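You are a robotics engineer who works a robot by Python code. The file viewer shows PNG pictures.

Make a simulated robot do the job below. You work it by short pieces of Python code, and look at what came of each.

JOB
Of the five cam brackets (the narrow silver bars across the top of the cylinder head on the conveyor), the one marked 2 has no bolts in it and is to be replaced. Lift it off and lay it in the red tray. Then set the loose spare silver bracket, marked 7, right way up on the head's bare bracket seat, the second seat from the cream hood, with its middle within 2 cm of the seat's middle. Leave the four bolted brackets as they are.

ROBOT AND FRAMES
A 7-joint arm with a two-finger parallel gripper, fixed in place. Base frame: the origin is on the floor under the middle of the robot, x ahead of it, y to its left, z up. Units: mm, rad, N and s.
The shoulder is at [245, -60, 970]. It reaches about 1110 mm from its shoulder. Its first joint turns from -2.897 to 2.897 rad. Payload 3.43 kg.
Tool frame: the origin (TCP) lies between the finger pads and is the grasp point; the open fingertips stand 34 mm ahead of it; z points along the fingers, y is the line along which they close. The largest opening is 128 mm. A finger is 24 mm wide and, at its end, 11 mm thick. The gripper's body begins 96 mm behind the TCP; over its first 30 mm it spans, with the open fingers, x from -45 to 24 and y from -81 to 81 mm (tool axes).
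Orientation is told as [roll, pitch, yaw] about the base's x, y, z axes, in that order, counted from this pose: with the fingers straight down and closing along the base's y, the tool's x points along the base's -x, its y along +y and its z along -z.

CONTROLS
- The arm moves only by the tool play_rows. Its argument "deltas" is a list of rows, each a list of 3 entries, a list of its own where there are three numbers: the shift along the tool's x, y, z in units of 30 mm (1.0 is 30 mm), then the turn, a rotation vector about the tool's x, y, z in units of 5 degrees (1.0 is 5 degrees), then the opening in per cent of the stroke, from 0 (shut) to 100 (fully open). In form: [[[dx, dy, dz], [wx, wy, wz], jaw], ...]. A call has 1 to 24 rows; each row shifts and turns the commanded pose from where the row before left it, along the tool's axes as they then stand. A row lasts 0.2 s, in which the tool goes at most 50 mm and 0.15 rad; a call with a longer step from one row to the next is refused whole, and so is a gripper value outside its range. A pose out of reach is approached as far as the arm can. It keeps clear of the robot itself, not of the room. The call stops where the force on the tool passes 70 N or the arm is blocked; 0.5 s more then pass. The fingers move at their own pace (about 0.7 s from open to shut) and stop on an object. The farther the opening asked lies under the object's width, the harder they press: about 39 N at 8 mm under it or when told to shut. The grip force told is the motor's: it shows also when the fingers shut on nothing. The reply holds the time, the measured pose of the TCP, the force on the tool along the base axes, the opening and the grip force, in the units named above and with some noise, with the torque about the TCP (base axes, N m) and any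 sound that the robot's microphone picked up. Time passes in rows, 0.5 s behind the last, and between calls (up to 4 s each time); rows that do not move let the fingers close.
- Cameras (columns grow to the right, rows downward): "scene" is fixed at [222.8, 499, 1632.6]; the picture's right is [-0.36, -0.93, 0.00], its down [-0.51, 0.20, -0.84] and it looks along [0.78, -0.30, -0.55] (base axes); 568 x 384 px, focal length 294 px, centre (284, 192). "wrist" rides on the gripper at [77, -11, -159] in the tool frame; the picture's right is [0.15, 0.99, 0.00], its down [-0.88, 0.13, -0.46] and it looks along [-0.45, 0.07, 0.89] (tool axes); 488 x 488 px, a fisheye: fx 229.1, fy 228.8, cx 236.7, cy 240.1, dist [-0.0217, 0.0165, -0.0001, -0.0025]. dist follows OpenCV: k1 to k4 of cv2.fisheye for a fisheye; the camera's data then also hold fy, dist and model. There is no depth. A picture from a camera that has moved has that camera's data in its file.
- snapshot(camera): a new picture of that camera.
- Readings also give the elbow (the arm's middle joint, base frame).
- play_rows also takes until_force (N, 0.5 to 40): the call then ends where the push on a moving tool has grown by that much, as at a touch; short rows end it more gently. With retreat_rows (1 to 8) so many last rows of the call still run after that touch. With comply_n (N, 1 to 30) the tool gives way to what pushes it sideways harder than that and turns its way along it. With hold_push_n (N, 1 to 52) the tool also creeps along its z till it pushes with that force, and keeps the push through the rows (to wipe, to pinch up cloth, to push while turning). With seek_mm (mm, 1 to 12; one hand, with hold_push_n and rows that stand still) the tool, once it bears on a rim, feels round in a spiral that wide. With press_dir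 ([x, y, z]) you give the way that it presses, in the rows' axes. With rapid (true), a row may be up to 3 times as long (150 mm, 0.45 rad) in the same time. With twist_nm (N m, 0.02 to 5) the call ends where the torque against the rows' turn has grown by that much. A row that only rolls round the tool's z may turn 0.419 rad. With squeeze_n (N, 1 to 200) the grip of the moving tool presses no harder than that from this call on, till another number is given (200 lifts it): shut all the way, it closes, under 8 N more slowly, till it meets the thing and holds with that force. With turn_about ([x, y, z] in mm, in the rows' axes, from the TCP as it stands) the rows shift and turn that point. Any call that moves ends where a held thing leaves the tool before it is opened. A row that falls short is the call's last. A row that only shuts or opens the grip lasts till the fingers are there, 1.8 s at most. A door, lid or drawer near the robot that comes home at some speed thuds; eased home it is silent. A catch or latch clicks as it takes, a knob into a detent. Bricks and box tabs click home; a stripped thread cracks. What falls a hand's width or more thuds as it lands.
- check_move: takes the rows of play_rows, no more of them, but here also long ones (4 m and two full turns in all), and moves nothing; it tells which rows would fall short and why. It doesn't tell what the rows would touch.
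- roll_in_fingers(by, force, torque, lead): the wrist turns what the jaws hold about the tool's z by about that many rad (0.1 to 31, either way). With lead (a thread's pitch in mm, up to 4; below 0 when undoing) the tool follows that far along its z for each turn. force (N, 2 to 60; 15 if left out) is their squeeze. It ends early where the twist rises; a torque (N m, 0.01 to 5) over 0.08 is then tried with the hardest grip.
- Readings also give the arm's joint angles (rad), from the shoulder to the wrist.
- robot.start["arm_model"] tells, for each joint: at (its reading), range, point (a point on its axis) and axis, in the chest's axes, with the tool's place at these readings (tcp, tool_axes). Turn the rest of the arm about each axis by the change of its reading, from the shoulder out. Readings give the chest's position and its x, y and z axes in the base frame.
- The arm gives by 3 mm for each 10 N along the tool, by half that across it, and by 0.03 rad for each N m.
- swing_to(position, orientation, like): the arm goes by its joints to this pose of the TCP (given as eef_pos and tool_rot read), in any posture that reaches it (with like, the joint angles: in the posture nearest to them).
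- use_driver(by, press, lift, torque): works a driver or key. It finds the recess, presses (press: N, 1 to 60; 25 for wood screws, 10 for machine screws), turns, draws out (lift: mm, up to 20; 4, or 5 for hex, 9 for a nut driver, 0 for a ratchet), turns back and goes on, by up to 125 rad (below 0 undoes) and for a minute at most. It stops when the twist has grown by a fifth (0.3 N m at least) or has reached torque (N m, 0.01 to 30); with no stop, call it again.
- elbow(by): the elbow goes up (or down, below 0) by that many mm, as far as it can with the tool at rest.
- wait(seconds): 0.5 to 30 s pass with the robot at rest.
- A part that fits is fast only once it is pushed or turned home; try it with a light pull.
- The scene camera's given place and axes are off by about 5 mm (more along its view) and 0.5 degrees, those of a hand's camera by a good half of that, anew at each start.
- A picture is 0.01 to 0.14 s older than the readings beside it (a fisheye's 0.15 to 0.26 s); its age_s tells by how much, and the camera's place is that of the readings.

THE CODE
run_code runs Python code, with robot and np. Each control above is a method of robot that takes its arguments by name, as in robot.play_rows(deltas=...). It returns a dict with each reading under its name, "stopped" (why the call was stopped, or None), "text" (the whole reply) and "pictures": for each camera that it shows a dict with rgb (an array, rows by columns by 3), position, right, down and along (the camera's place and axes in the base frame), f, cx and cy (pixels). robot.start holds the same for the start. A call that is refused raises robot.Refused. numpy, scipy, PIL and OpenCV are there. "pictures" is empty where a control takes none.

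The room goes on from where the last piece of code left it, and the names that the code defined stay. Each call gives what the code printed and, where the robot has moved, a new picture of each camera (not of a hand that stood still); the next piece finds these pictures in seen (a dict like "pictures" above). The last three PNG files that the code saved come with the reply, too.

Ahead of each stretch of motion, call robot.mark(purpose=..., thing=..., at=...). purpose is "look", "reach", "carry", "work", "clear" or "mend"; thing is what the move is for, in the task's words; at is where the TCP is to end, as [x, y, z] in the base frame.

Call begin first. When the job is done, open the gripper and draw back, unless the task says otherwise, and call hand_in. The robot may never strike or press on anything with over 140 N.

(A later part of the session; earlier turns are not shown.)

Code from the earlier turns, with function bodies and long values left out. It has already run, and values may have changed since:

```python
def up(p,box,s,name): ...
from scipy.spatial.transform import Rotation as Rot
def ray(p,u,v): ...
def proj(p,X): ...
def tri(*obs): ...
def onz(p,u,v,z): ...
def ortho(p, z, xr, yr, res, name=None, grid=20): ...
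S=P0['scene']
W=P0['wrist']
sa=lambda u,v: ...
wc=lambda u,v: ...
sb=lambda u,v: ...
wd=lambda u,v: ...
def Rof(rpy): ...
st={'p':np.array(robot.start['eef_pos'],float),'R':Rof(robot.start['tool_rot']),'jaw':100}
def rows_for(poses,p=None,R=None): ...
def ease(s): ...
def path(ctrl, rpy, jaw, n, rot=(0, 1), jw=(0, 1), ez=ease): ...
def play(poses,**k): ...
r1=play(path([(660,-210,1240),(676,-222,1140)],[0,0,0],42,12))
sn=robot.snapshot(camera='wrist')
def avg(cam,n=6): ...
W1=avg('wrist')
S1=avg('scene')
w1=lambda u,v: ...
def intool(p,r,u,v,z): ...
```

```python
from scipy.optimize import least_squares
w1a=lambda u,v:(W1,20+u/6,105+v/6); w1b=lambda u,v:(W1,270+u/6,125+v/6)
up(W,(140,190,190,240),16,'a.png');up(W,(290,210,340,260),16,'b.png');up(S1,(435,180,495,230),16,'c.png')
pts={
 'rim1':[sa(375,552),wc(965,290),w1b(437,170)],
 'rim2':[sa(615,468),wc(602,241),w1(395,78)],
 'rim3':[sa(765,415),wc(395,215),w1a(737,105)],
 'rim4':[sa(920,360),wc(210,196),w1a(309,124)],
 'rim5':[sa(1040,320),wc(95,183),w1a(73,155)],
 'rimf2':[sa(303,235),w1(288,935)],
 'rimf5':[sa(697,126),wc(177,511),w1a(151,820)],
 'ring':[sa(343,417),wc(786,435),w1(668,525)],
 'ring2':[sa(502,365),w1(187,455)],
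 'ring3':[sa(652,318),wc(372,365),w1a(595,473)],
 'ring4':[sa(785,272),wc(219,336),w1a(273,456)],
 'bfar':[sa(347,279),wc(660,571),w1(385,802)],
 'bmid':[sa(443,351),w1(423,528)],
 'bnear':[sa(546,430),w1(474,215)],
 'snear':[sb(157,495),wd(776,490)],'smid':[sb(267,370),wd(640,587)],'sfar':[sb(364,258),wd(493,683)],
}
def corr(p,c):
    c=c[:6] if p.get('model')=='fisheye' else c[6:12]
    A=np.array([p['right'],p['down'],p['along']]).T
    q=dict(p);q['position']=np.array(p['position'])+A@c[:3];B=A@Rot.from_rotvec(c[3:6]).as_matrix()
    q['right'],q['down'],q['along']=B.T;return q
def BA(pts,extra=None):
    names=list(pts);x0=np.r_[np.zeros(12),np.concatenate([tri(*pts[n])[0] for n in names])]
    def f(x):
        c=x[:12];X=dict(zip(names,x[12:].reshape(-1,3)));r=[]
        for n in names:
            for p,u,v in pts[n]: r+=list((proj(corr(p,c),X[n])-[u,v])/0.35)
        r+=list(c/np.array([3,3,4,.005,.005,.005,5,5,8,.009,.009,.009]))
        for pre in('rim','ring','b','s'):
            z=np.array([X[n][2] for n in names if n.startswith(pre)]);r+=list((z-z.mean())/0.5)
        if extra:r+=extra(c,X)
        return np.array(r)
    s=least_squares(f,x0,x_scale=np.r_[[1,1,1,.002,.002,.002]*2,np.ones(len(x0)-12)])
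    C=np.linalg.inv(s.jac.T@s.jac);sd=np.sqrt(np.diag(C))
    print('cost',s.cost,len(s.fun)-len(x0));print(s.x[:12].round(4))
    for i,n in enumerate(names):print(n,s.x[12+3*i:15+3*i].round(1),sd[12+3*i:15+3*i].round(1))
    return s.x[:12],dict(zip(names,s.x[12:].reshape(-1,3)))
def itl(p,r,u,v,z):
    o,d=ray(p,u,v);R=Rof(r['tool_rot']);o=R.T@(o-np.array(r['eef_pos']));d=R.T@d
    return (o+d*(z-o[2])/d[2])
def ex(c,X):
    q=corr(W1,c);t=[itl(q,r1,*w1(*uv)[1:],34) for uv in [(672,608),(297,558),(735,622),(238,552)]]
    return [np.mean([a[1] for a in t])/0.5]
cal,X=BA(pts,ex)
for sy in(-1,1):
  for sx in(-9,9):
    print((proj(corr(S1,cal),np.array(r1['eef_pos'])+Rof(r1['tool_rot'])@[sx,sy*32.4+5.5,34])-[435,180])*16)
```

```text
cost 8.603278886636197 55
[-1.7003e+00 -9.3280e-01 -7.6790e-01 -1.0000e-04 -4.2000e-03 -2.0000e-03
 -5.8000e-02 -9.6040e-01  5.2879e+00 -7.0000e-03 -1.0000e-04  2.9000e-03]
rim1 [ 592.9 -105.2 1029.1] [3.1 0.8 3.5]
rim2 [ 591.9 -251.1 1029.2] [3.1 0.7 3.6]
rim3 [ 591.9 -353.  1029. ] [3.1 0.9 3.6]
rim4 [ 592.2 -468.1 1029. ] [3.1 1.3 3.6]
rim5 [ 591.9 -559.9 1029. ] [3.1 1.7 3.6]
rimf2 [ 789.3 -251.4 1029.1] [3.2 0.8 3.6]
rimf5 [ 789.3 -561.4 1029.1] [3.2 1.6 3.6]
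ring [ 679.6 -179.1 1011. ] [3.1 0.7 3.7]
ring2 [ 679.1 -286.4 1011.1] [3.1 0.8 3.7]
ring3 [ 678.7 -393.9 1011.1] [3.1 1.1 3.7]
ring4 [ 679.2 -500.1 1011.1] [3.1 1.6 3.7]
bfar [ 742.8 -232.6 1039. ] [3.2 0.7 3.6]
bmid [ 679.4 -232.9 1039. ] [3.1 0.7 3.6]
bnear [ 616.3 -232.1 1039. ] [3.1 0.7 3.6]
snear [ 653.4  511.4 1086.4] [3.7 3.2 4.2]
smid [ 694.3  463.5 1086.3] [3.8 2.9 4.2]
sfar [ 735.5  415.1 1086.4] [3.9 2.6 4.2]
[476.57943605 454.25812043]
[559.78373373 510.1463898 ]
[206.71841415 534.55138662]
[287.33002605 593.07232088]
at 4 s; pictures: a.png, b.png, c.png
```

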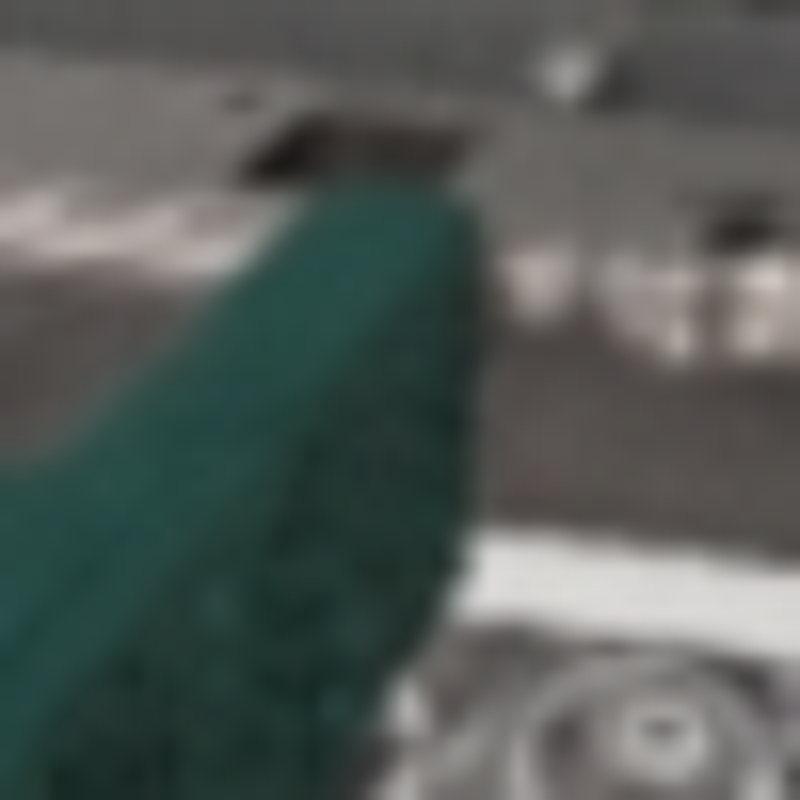

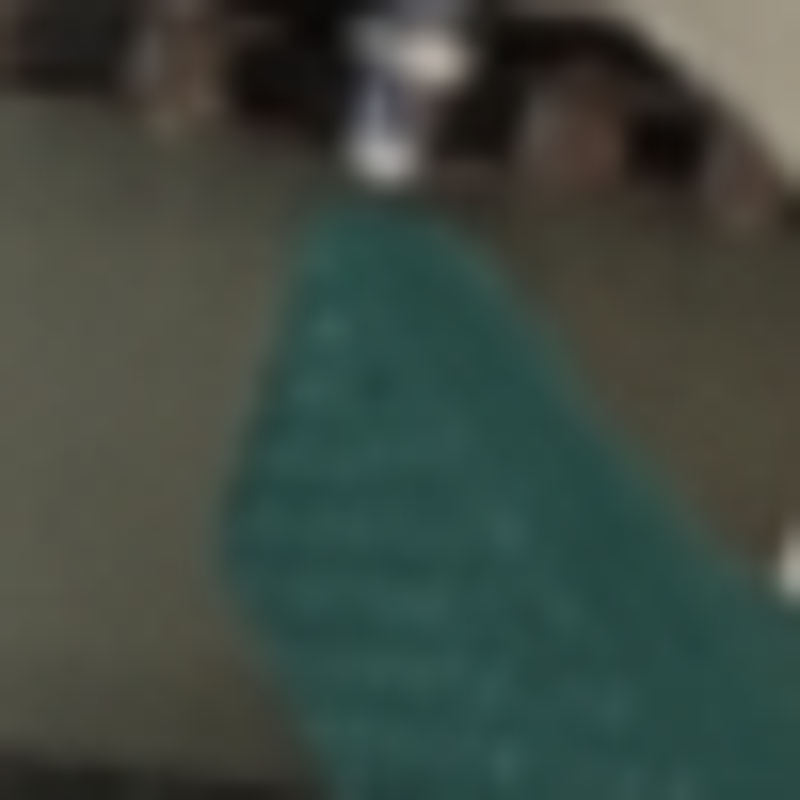

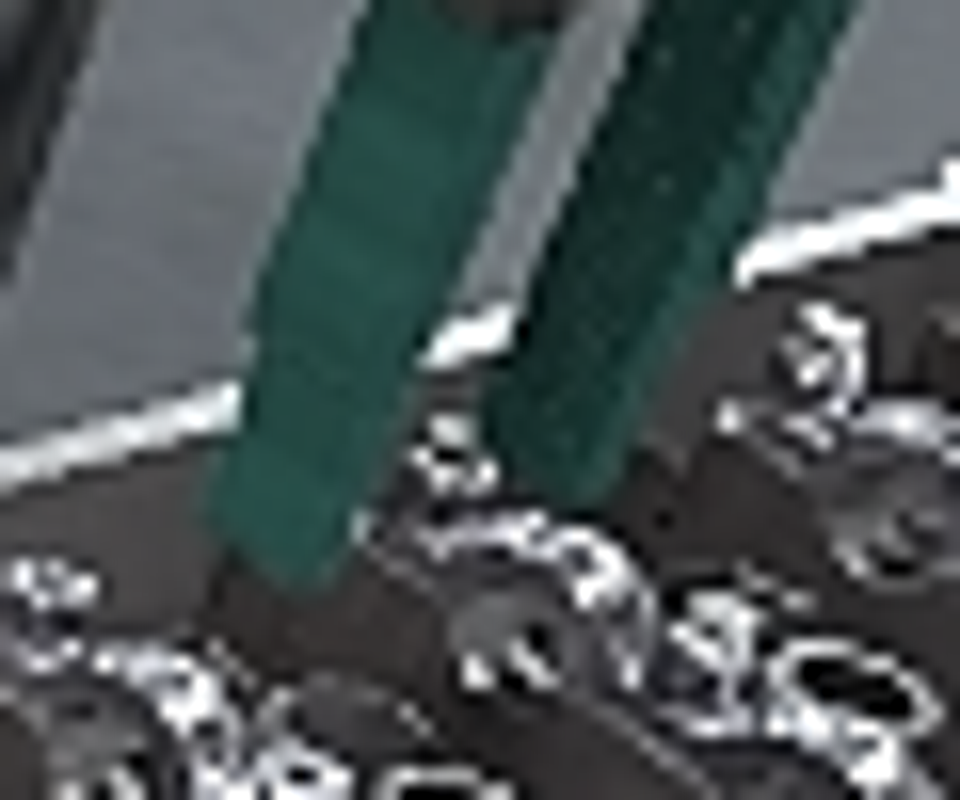

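```python
Sc=corr(S1,cal)
for h in(16,18,20,22,24):
    c=X['snear']-[8,0,h];print(h,((proj(Sc,c)-[180,220])*6).round())
print(tri((Sc,*sb(540,492)[1:]),(corr(W,cal),*wd(575,345)[1:])),tri((Sc,*sb(528,440)[1:]),(corr(W,cal),*wd(628,405)[1:])))
def sync(r): st['p']=np.array(r['eef_pos'],float);st['R']=Rof(r['tool_rot'])
sync(r1)
robot.mark(purpose="reach",thing="cam bracket marked 2",at=[679.5,-232.5,1088])
r2=play(path([(679.5,-232.5,1115),(679.5,-232.5,1088)],[0,0,0],31,6))
W2=avg('wrist');S2=avg('scene')
up(W2,(150,115,330,305),6,'a.png');up(S2,(380,170,568,310),6,'b.png')
ortho(corr(W2,cal),1039,(570,800),(-360,-70),0.25,'c.png',20);
```

```text
16 [167. 541.]
18 [168. 544.]
20 [169. 548.]
22 [170. 551.]
24 [170. 555.]
(array([ 615.8,  380.4, 1068.7]), [1.2, 1.2]) (array([ 617.9,  383.3, 1096.9]), [1.4, 1.4])
t: 5.4
eef_pos: [680.3, -231.5, 1087.9]
tool_rot: [0.0, 0.005, 0.001]
wrist_force: [-0.4, 0.1, -1.2]
moment: [0.0, 0.01, -0.02]
width: 38.6
grasp_force: 0.0
joint angles: [0.513, 0.024, 0.124, 1.838, -0.003, 1.271, -0.387]
elbow: [292.0, -82.0, 1424.2]
joints allow a turn about the tool's z of: [3.316, -2.618]
chest position: [258.3, -0.7, 966.2]
chest axes: [[0.9999, -0.0002, -0.0137], [0.0002, 1.0, 0.0], [0.0137, 0.0, 0.9999]]
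at 5 s; pictures: scene, wrist, a.png, b.png, c.png
```

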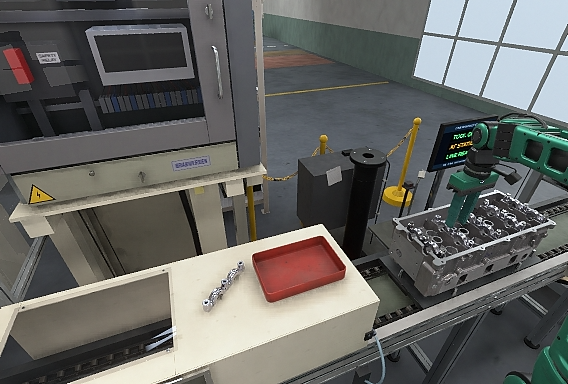

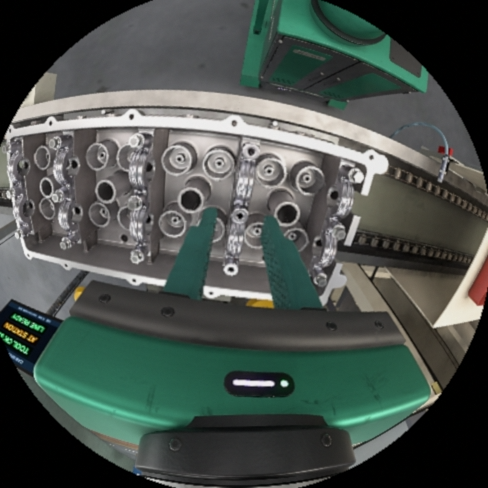

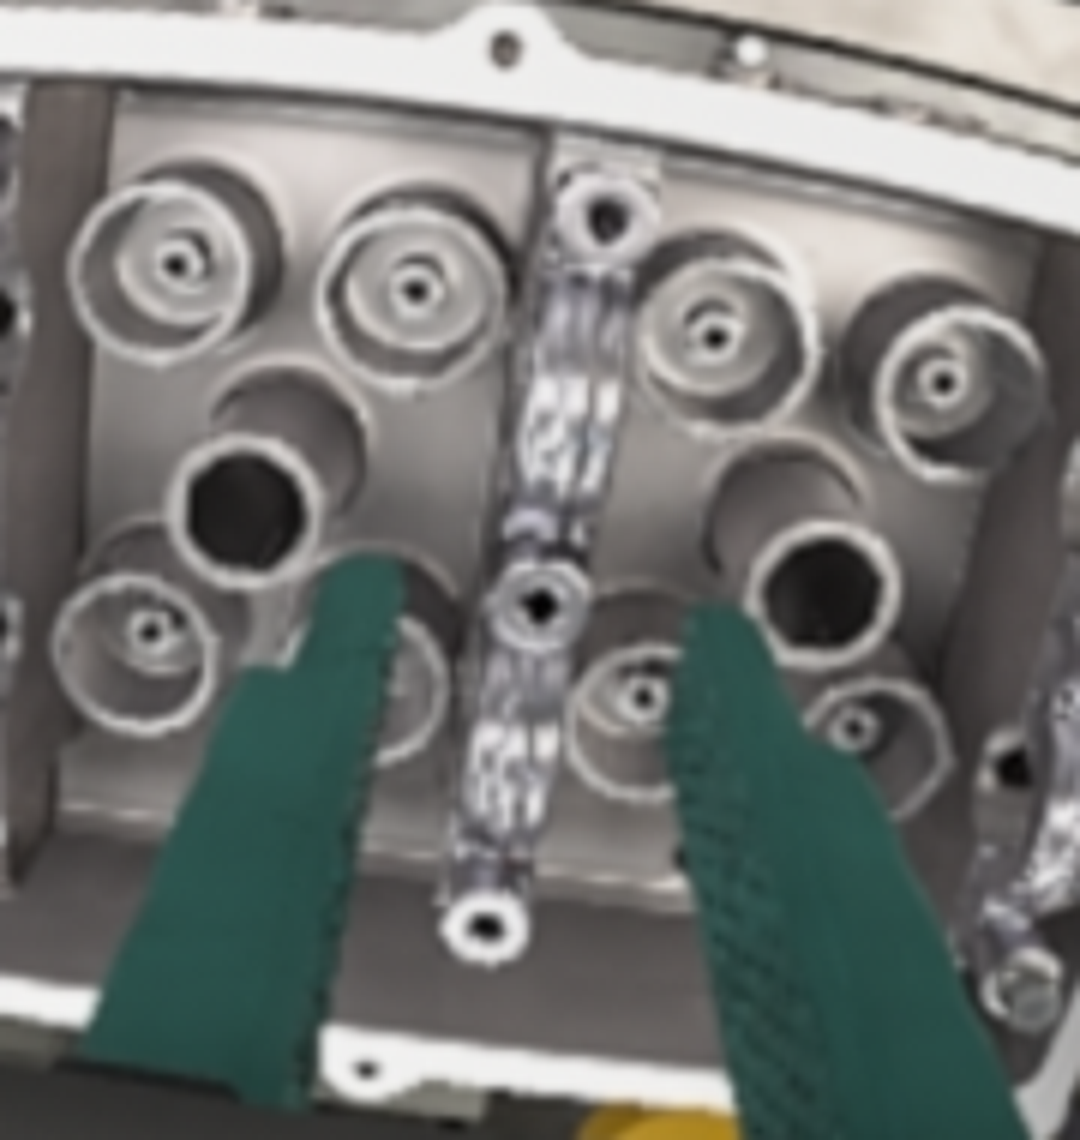

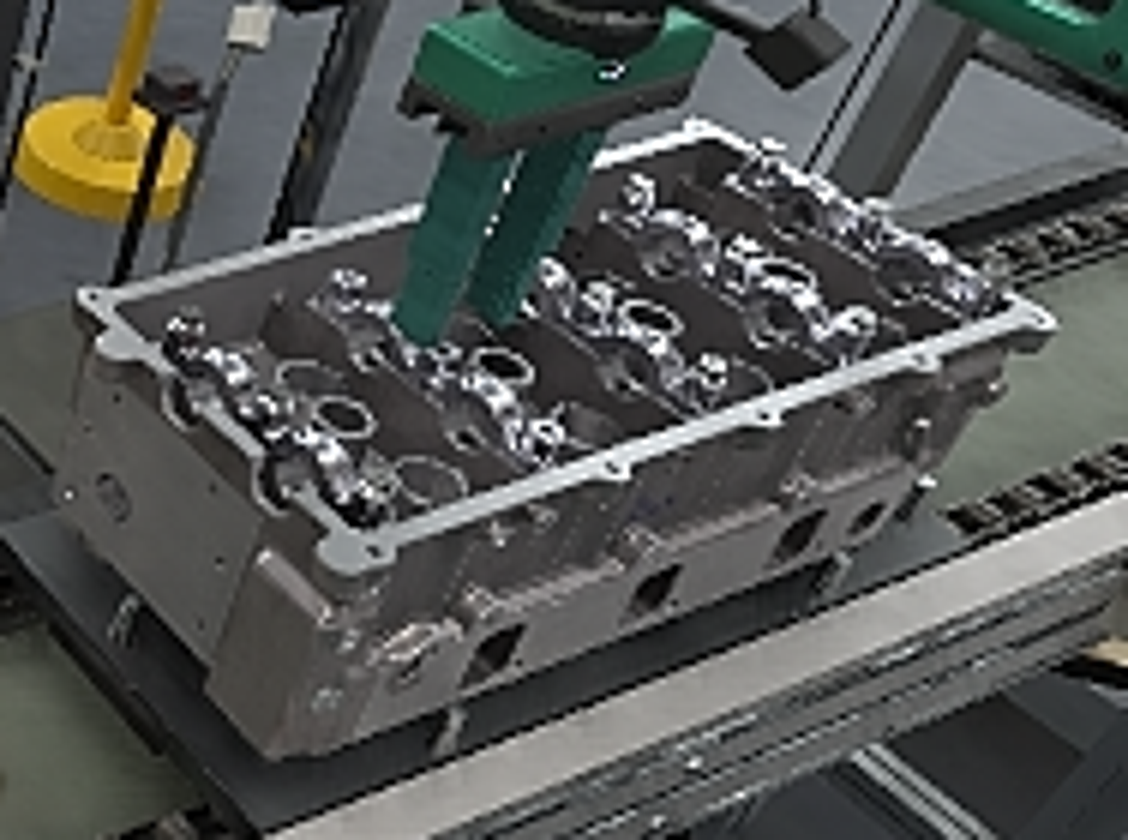

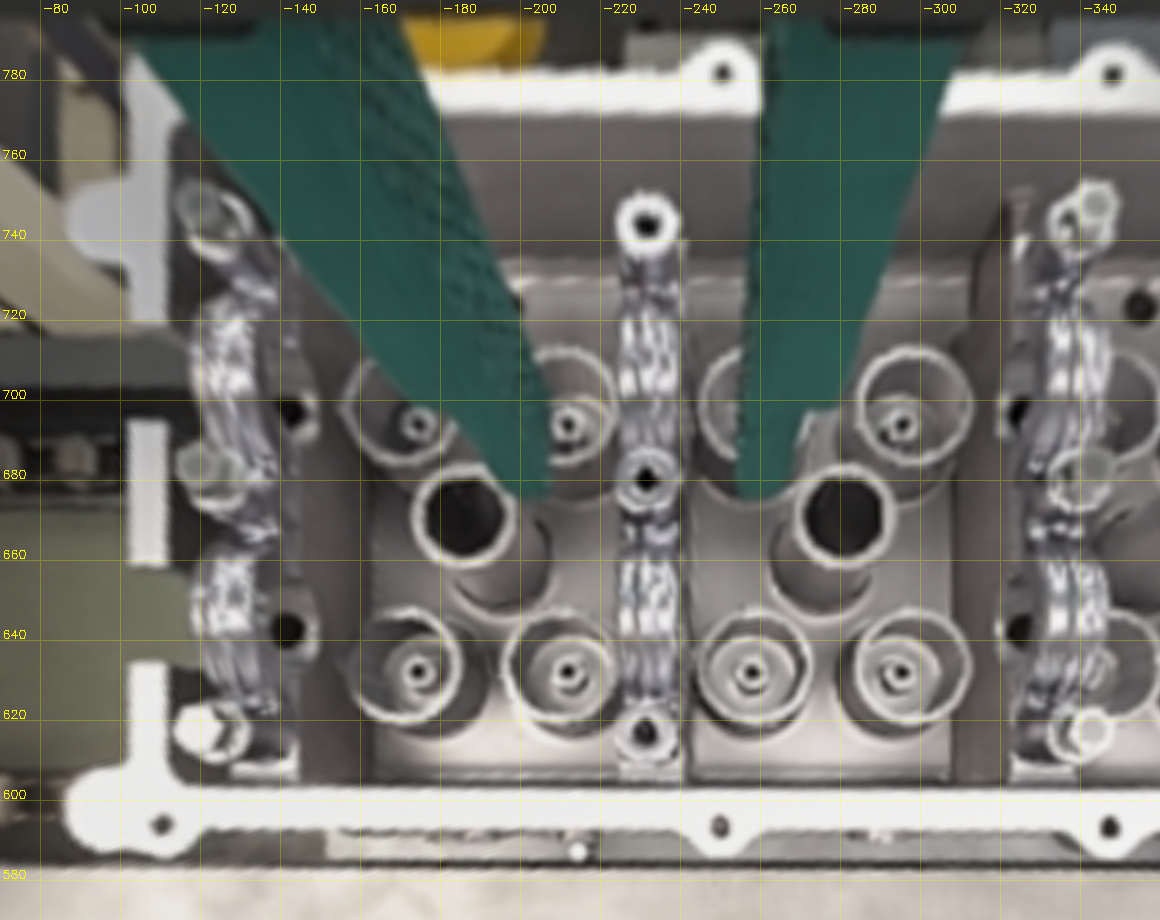

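```python
w2=lambda u,v:(W2,150+u/6,115+v/6)
for n,uv in dict(rim2=(506,48),rimf2=(366,1069),bfar=(486,927),bmid=(540,604),bnear=(606,216),ring=(824,594),ring2=(244,510)).items(): pts[n].append(w2(*uv))
cal,X=BA(pts,ex)
```

```text
cost 16.194178528899396 69
[-2.2687e+00 -1.1833e+00 -1.2070e+00 -5.4000e-03 -2.3000e-03  4.0000e-04
  1.0554e+00 -2.8404e+00  5.8047e+00 -5.3000e-03 -9.0000e-04  6.7000e-03]
rim1 [ 594.2 -104.9 1030.2] [3.1 0.8 3.5]
rim2 [ 593.1 -250.3 1030.3] [3.  0.6 3.5]
rim3 [ 592.7 -352.1 1030.1] [3.  0.8 3.5]
rim4 [ 592.8 -466.4 1030.1] [3.  1.2 3.5]
rim5 [ 592.3 -557.5 1030. ] [3.1 1.5 3.5]
rimf2 [ 790.4 -251.2 1030.3] [3.1 0.7 3.5]
rimf5 [ 789.2 -560.1 1030.2] [3.2 1.5 3.6]
ring [ 680.5 -178.4 1012.8] [3.  0.7 3.6]
ring2 [ 679.9 -285.6 1012.8] [3.  0.7 3.6]
ring3 [ 679.1 -392.7 1012.8] [3.1 1.  3.6]
ring4 [ 679.3 -498.  1012.8] [3.1 1.4 3.6]
bfar [ 743.5 -232.1 1040.8] [3.1 0.6 3.6]
bmid [ 680.  -232.2 1040.8] [3.  0.6 3.6]
bnear [ 617.  -231.6 1040.7] [3.  0.6 3.6]
snear [ 655.   510.6 1090.3] [3.6 3.2 4.1]
smid [ 695.7  462.8 1090.2] [3.7 2.9 4.1]
sfar [ 736.7  414.5 1090.3] [3.8 2.6 4.1]
at 5 s; pictures: none, as the robot has not moved
```

```python
sync(r2)
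robot.mark(purpose="reach",thing="cam bracket marked 2",at=[680,-232,1058.5])
ps=path([(680,-232,1058.5)],[0,0,0],31,5)
ps+=[(ps[-1][0],ps[-1][1],0)]
r3=play(ps)
W3=avg('wrist');S3=avg('scene')
up(W3,(150,115,330,305),6,'a.png');up(S3,(410,195,500,265),12,'b.png')
```

```text
t: 7.5
eef_pos: [679.8, -232.1, 1057.7]
tool_rot: [0.005, -0.005, 0.0]
wrist_force: [0.7, 0.7, -0.3]
moment: [0.02, -0.01, 0.02]
width: 15.5
grasp_force: 39.7
joint angles: [0.517, 0.037, 0.12, 1.901, -0.019, 1.19, -0.379]
elbow: [297.4, -81.3, 1422.3]
joints allow a turn about the tool's z of: [3.316, -2.618]
chest position: [258.4, -0.7, 966.2]
chest axes: [[0.9999, -0.0002, -0.0137], [0.0002, 1.0, 0.0], [0.0137, 0.0, 0.9999]]
at 8 s; pictures: scene, wrist, a.png, b.png
```

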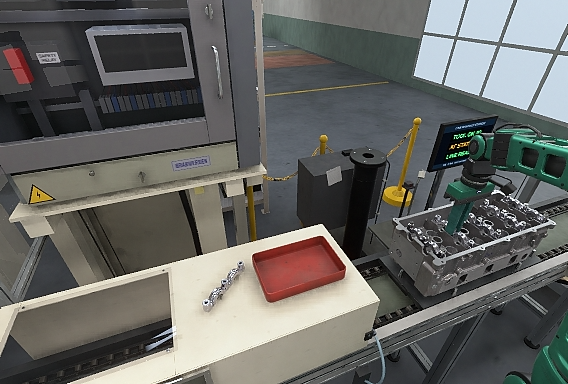

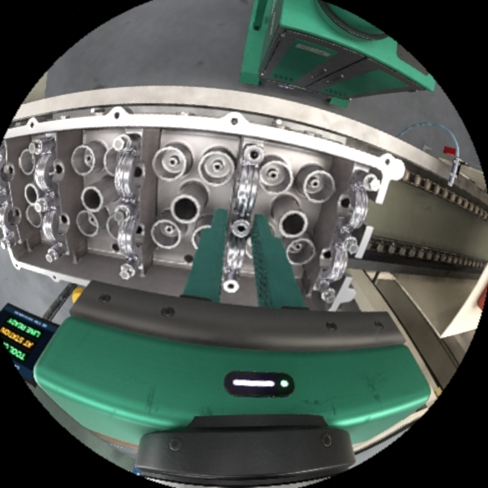

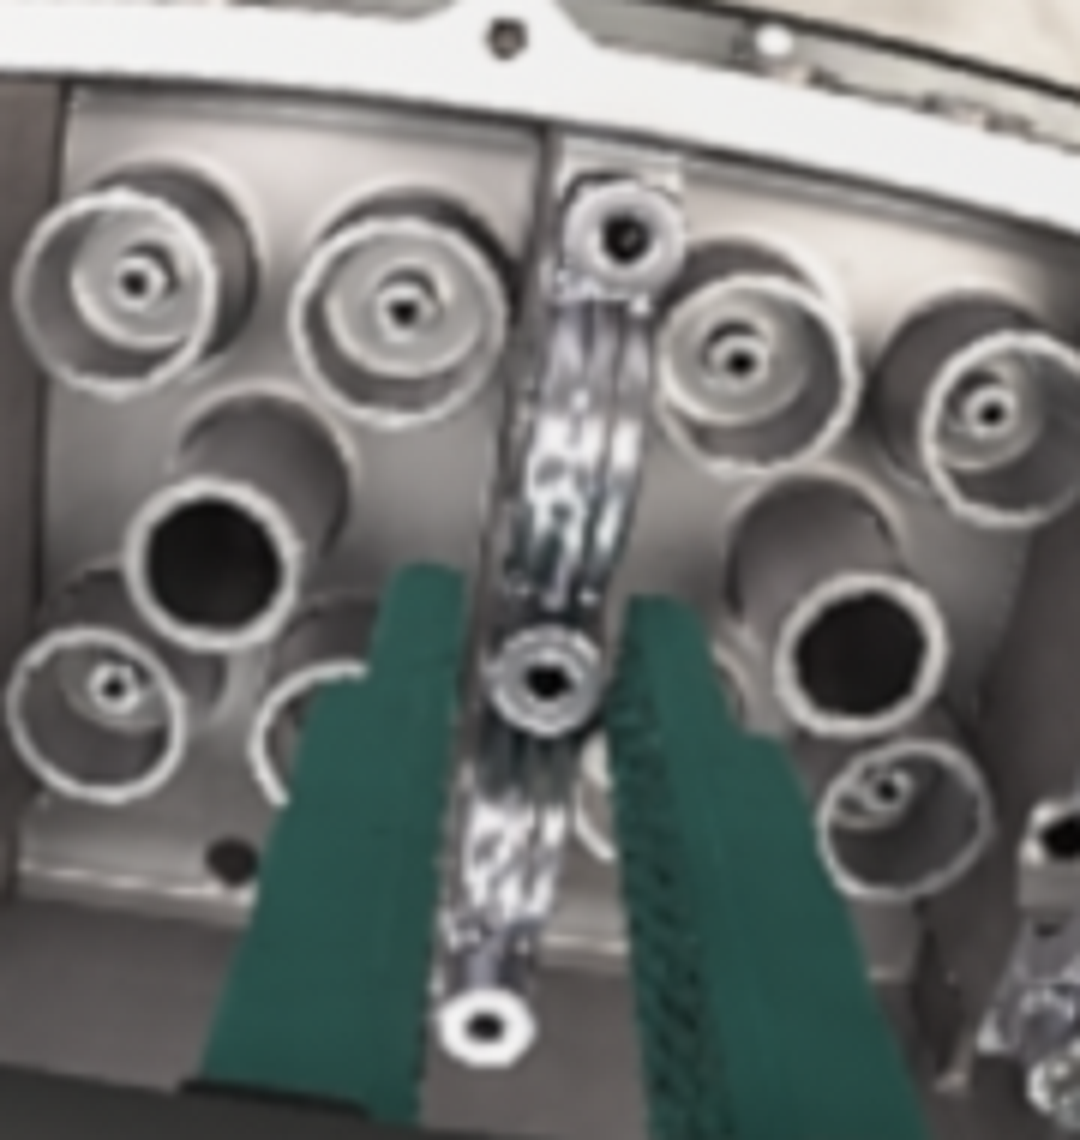

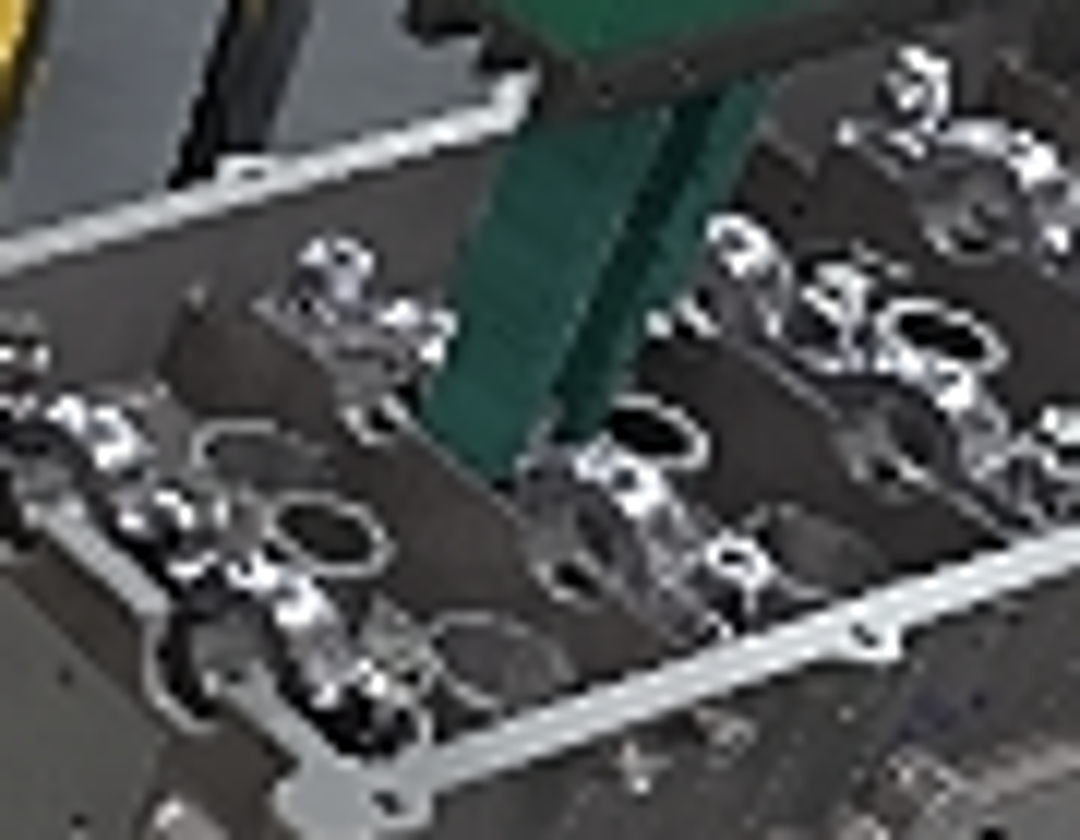

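```python
sync(r3)
def fillet_path(way,rad):
    # polyline with quadratic corners
    P=[np.array(w,float) for w in way];out=[P[0]]
    for i in range(1,len(P)-1):
        a,b,c=P[i-1],P[i],P[i+1];ra,rc=rad[i-1]
        s=b+(a-b)/np.linalg.norm(a-b)*ra;e=b+(c-b)/np.linalg.norm(c-b)*rc
        out+=[(1-t)**2*s+2*t*(1-t)*b+t*t*e for t in np.linspace(0,1,40)]
    out.append(P[-1]);return np.array(out)
def path2(way,rad,rpy,jaw,n,rot=(0,1),jw=(0,1),ez=ease):
    B=fillet_path([st['p']]+list(way),rad)
    L=np.r_[0,np.cumsum(np.linalg.norm(np.diff(B,axis=0),axis=1))]
    rv=Rot.from_matrix(Rof(rpy)@st['R'].T).as_rotvec();out=[]
    for i in range(1,n+1):
        s=ez(i/n);q=np.array([np.interp(s*L[-1],L,B[:,k]) for k in range(3)])
        a=ease(np.clip((i/n-rot[0])/(rot[1]-rot[0]),0,1));b=np.clip((i/n-jw[0])/(jw[1]-jw[0]),0,1)
        out.append((q,Rot.from_rotvec(rv*a).as_matrix()@st['R'],st['jaw']+(jaw-st['jaw'])*b))
    return out
ps=path2([(679.8,-232.1,1200),(681,286,1200),(681,286,1155)],[(90,130),(120,40)],[0,0,np.radians(-70)],0,24,rot=(0.25,0.92))
for p in ps:print(p[0].round())
c=robot.check_move(deltas=rows_for(ps));print(c['text'])
if 'every row is in reach' in c['text']:
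    robot.mark(purpose="carry",thing="cam bracket marked 2, to the red tray",at=[681,286,1155])
    r4=play(ps)
    W4=avg('wrist');S4=avg('scene')
    up(W4,(120,100,380,320),4,'a.png');up(S4,(410,195,500,265),12,'b.png')
    ortho(corr(W4,cal),1100,(560,800),(130,560),0.4,'c.png',20)
```

```text
[ 680. -232. 1061.]
[ 680. -232. 1070.]
[ 680. -232. 1085.]
[ 680. -232. 1105.]
[ 680. -230. 1130.]
[ 680. -220. 1156.]
[ 680. -198. 1178.]
[ 680. -167. 1192.]
[ 680. -131. 1199.]
[ 680.  -93. 1200.]
[ 680.  -53. 1200.]
[ 680.  -13. 1200.]
[ 680.   27. 1200.]
[ 680.   66. 1200.]
[ 681.  104. 1200.]
[ 681.  141. 1200.]
[ 681.  176. 1200.]
[ 681.  207. 1199.]
[ 681.  235. 1195.]
[ 681.  259. 1189.]
[ 681.  276. 1180.]
[ 681.  285. 1167.]
[ 681.  286. 1158.]
[ 681.  286. 1155.]
every row is in reach
t: 12.8
eef_pos: [683.7, 286.3, 1155.8]
tool_rot: [-0.005, 0.001, -1.228]
wrist_force: [-1.1, 0.5, -1.3]
moment: [0.02, 0.0, -0.03]
width: 15.5
grasp_force: 39.2
joint angles: [-0.646, 0.269, 0.213, 1.365, 0.806, 1.484, 1.274]
elbow: [365.7, 42.9, 1400.0]
joints allow a turn about the tool's z of: [2.269, -6.109]
chest position: [258.4, -0.6, 966.1]
chest axes: [[0.9999, -0.0001, -0.0138], [0.0001, 1.0, 0.0], [0.0138, 0.0, 0.9999]]
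at 13 s; pictures: scene, wrist, a.png, b.png, c.png
```

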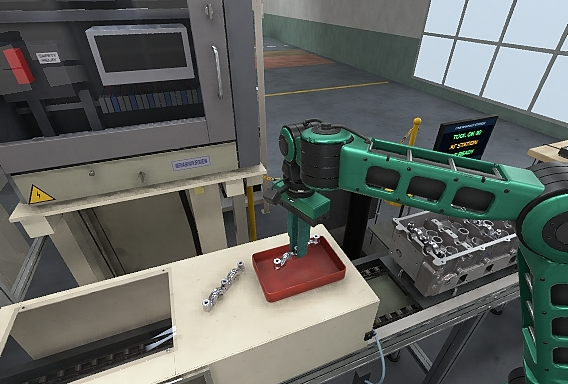

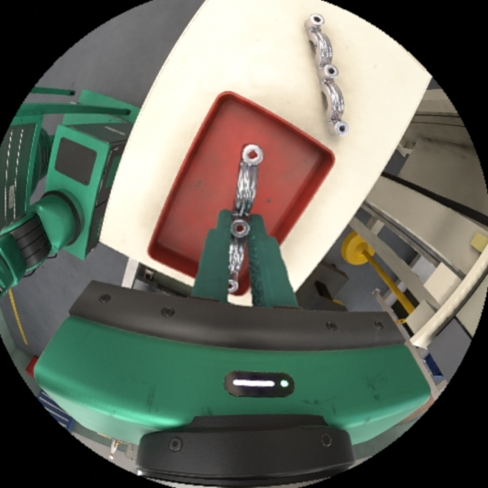

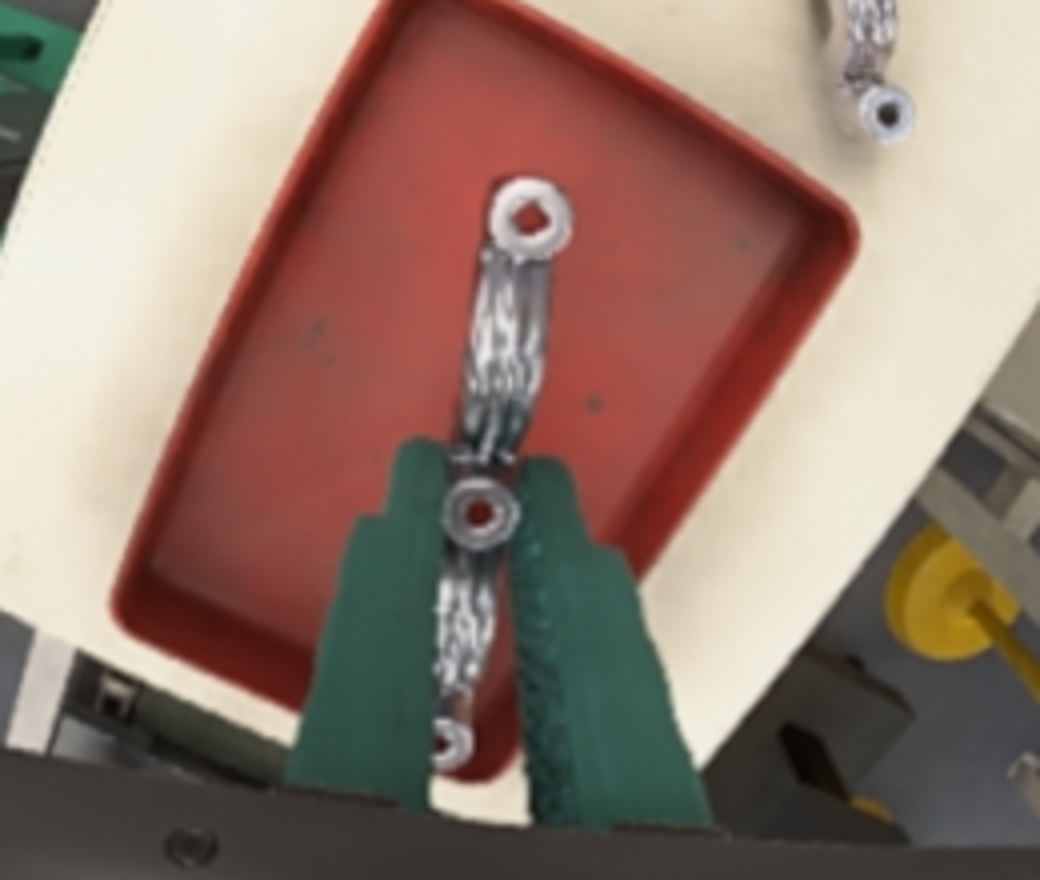

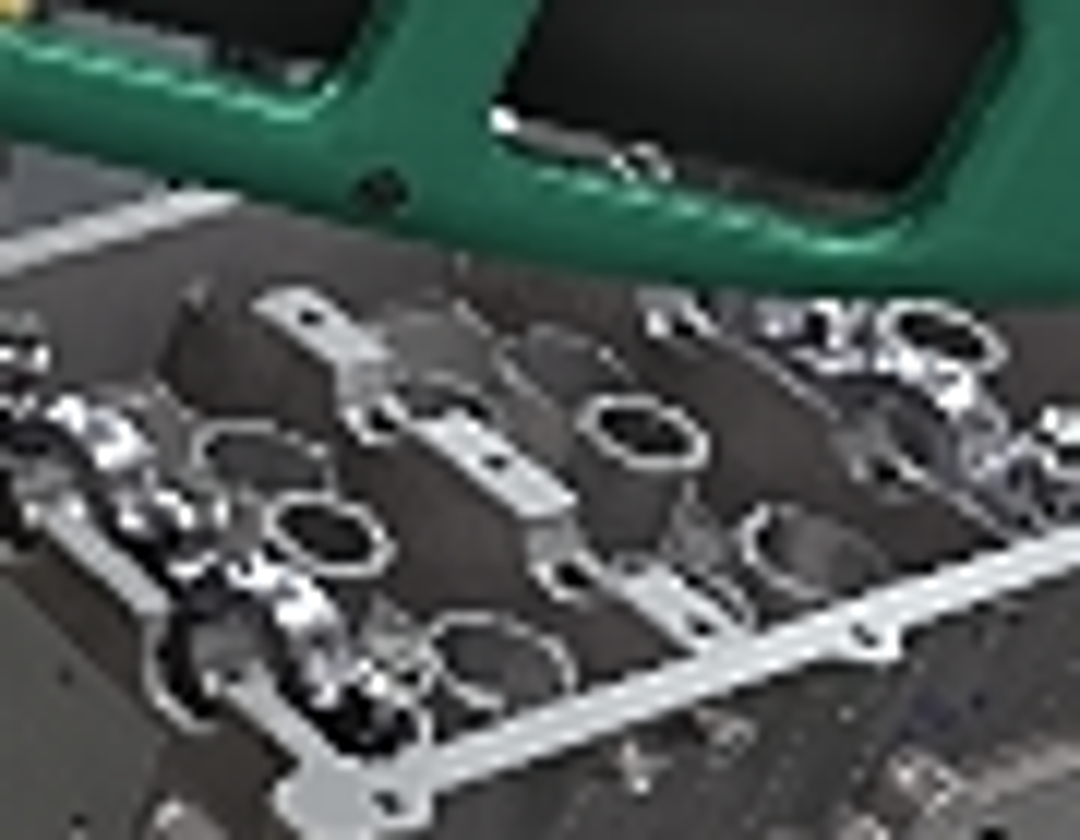

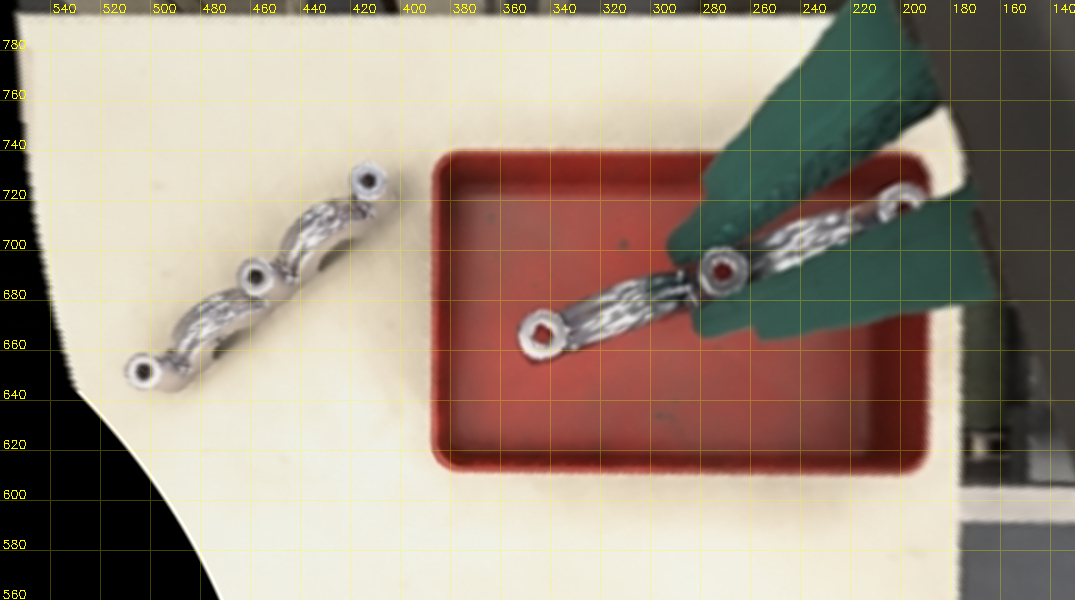

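```python
def fo(p,c,r,z,x1,y1,res):
    u,v=proj(corr(p,cal),[x1-r*res,y1-c*res,z]);return (p,float(u),float(v))
for n,cr in dict(snear=(143,371),smid=(255,276),sfar=(368,180.5)).items(): pts[n].append(fo(W4,*cr,1100,800,560,0.4))
w3=lambda u,v:(W3,150+u/6,115+v/6)
for n,uv in dict(rim2=(506,38),bfar=(485,1026),bmid=(546,680),bnear=(624,238),ring=(861,653),ring2=(212,563)).items(): pts[n].append(w3(*uv))
pts['dot']=[sb(638,253),(W4,120+594/4,100+404/4)]
cal,X=BA(pts,ex)
Sc=corr(S4,cal)
for uv in[(310,317),(497,461),(700,625)]:
    o,d=ray(Sc,410+uv[0]/12,195+uv[1]/12);print('seat hole',(o+d*(X['bmid'][1]-o[1])/d[1]).round(1))
ortho(corr(W4,cal),X['smid'][2],(620,770),(380,540),0.15,'c.png',20);
up(S4,(190,215,360,325),6,'b.png')
```

```text
cost 26.21455658690606 88
[-1.3587e+00 -2.3380e+00  2.3240e-01  6.0000e-04 -1.2000e-03 -2.9000e-03
 -8.0110e-01  1.6680e-01  2.8558e+00 -8.8000e-03 -1.8000e-03  2.0000e-03]
rim1 [ 591.7 -103.9 1026.9] [1.6 0.6 3.1]
rim2 [ 591.2 -249.8 1027. ] [1.6 0.5 3.1]
rim3 [ 591.1 -352.2 1026.8] [1.7 0.8 3.1]
rim4 [ 591.6 -467.2 1026.9] [1.8 1.1 3.1]
rim5 [ 591.5 -558.8 1026.8] [1.9 1.4 3.1]
rimf2 [ 788.9 -250.  1026.9] [1.5 0.5 3.1]
rimf5 [ 788.7 -559.5 1026.9] [1.9 1.4 3.1]
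ring [ 678.5 -177.3 1008.8] [1.5 0.5 3.1]
ring2 [ 678.4 -285.1 1008.8] [1.6 0.5 3.2]
ring3 [ 678.1 -392.8 1008.9] [1.7 0.9 3.2]
ring4 [ 678.7 -498.8 1008.8] [1.8 1.3 3.2]
bfar [ 742.2 -231.1 1036.8] [1.5 0.4 3.1]
bmid [ 678.6 -231.2 1036.9] [1.5 0.5 3.1]
bnear [ 615.2 -230.9 1036.9] [1.6 0.5 3.1]
snear [ 651.4  514.3 1085. ] [0.8 2.3 3.4]
smid [ 692.1  466.5 1085. ] [0.7 2.1 3.4]
sfar [ 732.8  418.3 1085.1] [0.7 1.8 3.4]
dot [ 710.2  306.6 1067.7] [1.  1.4 4. ]
seat hole [ 742.2 -231.2 1015.4]
seat hole [ 678.9 -231.2 1016. ]
seat hole [ 616.5 -231.2 1014.7]
at 13 s; pictures: c.png, b.png
```

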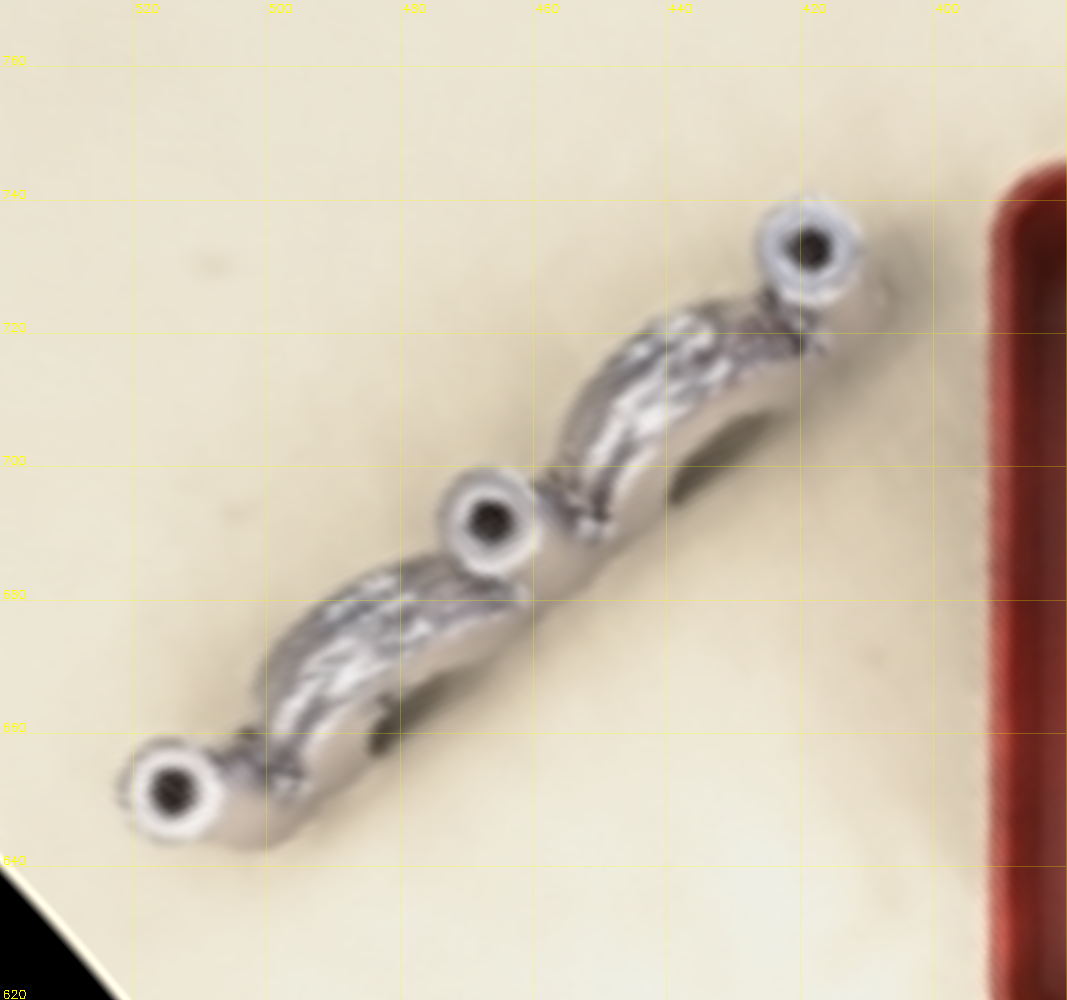

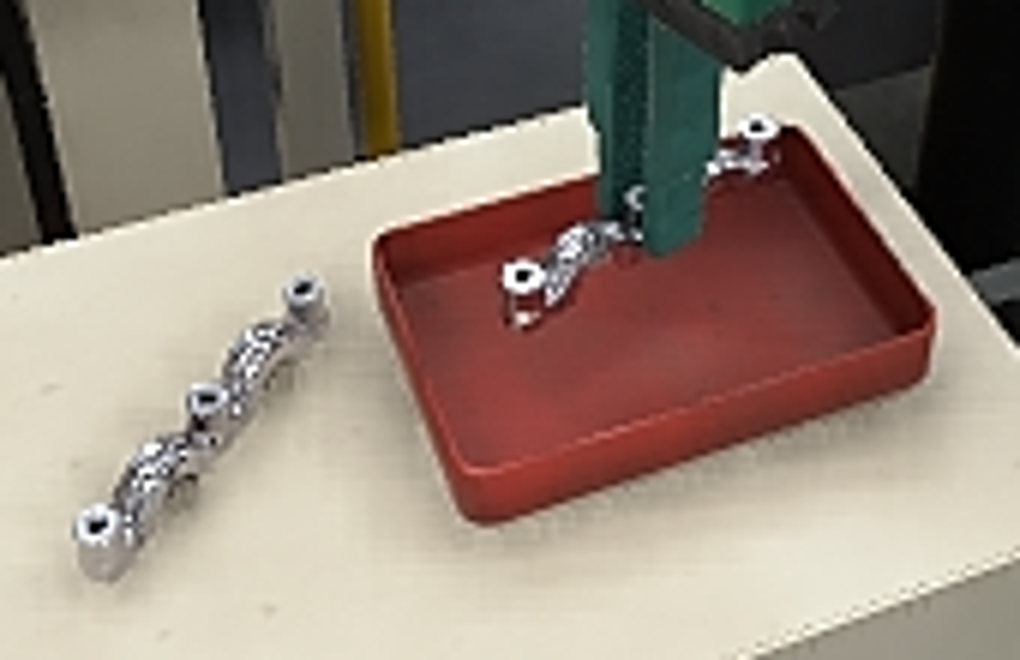

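```python
sync(r4)
robot.mark(purpose="carry",thing="cam bracket marked 2, into the red tray",at=[679,287,1109])
yaw=np.radians(-70)
ps=path([(679,287,1135),(679,287,1118)],[0,0,yaw],0,8,ez=lambda s:s)
for z in np.arange(1116,1099,-1.5): ps.append((np.array([679,287,z]),ps[-1][1],0))
r5=play(ps,until_force=3)
```

```text
t: 16.3
eef_pos: [678.0, 286.4, 1109.7]
tool_rot: [0.007, -0.001, -1.218]
wrist_force: [0.1, 0.3, -0.1]
moment: [0.04, -0.01, 0.01]
width: 15.5
grasp_force: 39.1
joint angles: [-0.354, 0.271, 0.586, 1.508, 0.754, 1.332, 1.4]
elbow: [384.3, 14.3, 1398.4]
joints allow a turn about the tool's z of: [2.094, -5.76]
chest position: [258.4, -0.6, 966.1]
chest axes: [[0.9999, -0.0001, -0.0137], [0.0001, 1.0, 0.0], [0.0137, 0.0, 0.9999]]
stopped in row 15: the force on the tool changed by as much as was asked; the commanded pose now lies on the row's line, as far along as the tool got
at 16 s; pictures: scene, wrist
```

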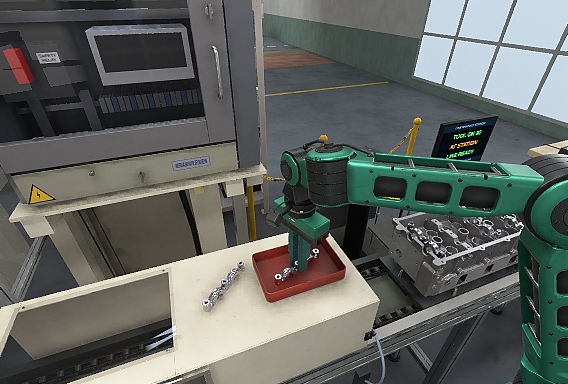

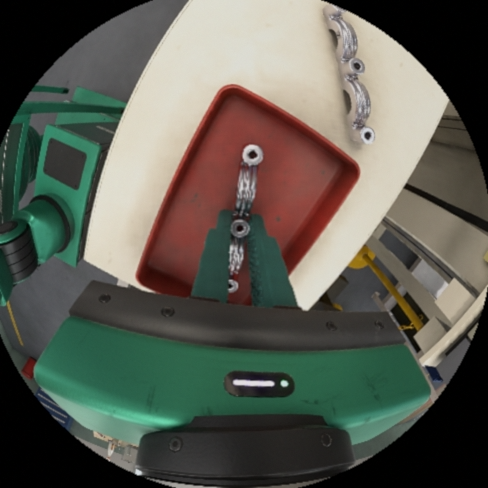

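```python
W5=avg('wrist')
up(W4,(330,70,488,330),4,'a.png');up(S,(130,120,300,250),6,'b.png')
o,d=ray(Sc,266,172)
for x in(800,850,900,950,1000,1050,1100):
    P=o+d*(x-o[0])/d[0];print(P.round(),((proj(corr(W4,cal),P)-[330,70])*4).round())
sync(r5);st['jaw']=31
yawS=np.arctan2(*(X['sfar']-X['snear'])[[1,0]]);print(yawS)
ps=path2([(678,286.4,1178),(692,466.5,1178),(692,466.5,1136)],[(35,60),(55,32)],[0,0,yawS],31,13,rot=(0.25,0.9))
for p in ps:print(p[0].round())
print(robot.check_move(deltas=rows_for(ps))['text'])
```

```text
[ 800.  323. 1287.] [ 477. 1244.]
[ 850.  308. 1257.] [ 416. 1179.]
[ 900.  292. 1227.] [ 380. 1141.]
[ 950.  277. 1197.] [ 356. 1117.]
[1000.  262. 1167.] [ 339. 1100.]
[1050.  246. 1137.] [ 327. 1088.]
[1100.  231. 1107.] [ 318. 1078.]
-0.8675533693916416
[ 678.  286. 1114.]
[ 678.  286. 1126.]
[ 678.  286. 1145.]
[ 679.  296. 1165.]
[ 681.  320. 1176.]
[ 683.  349. 1178.]
[ 685.  379. 1178.]
[ 687.  408. 1178.]
[ 690.  435. 1176.]
[ 691.  456. 1168.]
[ 692.  466. 1152.]
[ 692.  466. 1140.]
[ 692.  466. 1136.]
every row is in reach
at 16 s; pictures: scene, wrist, a.png, b.png
```

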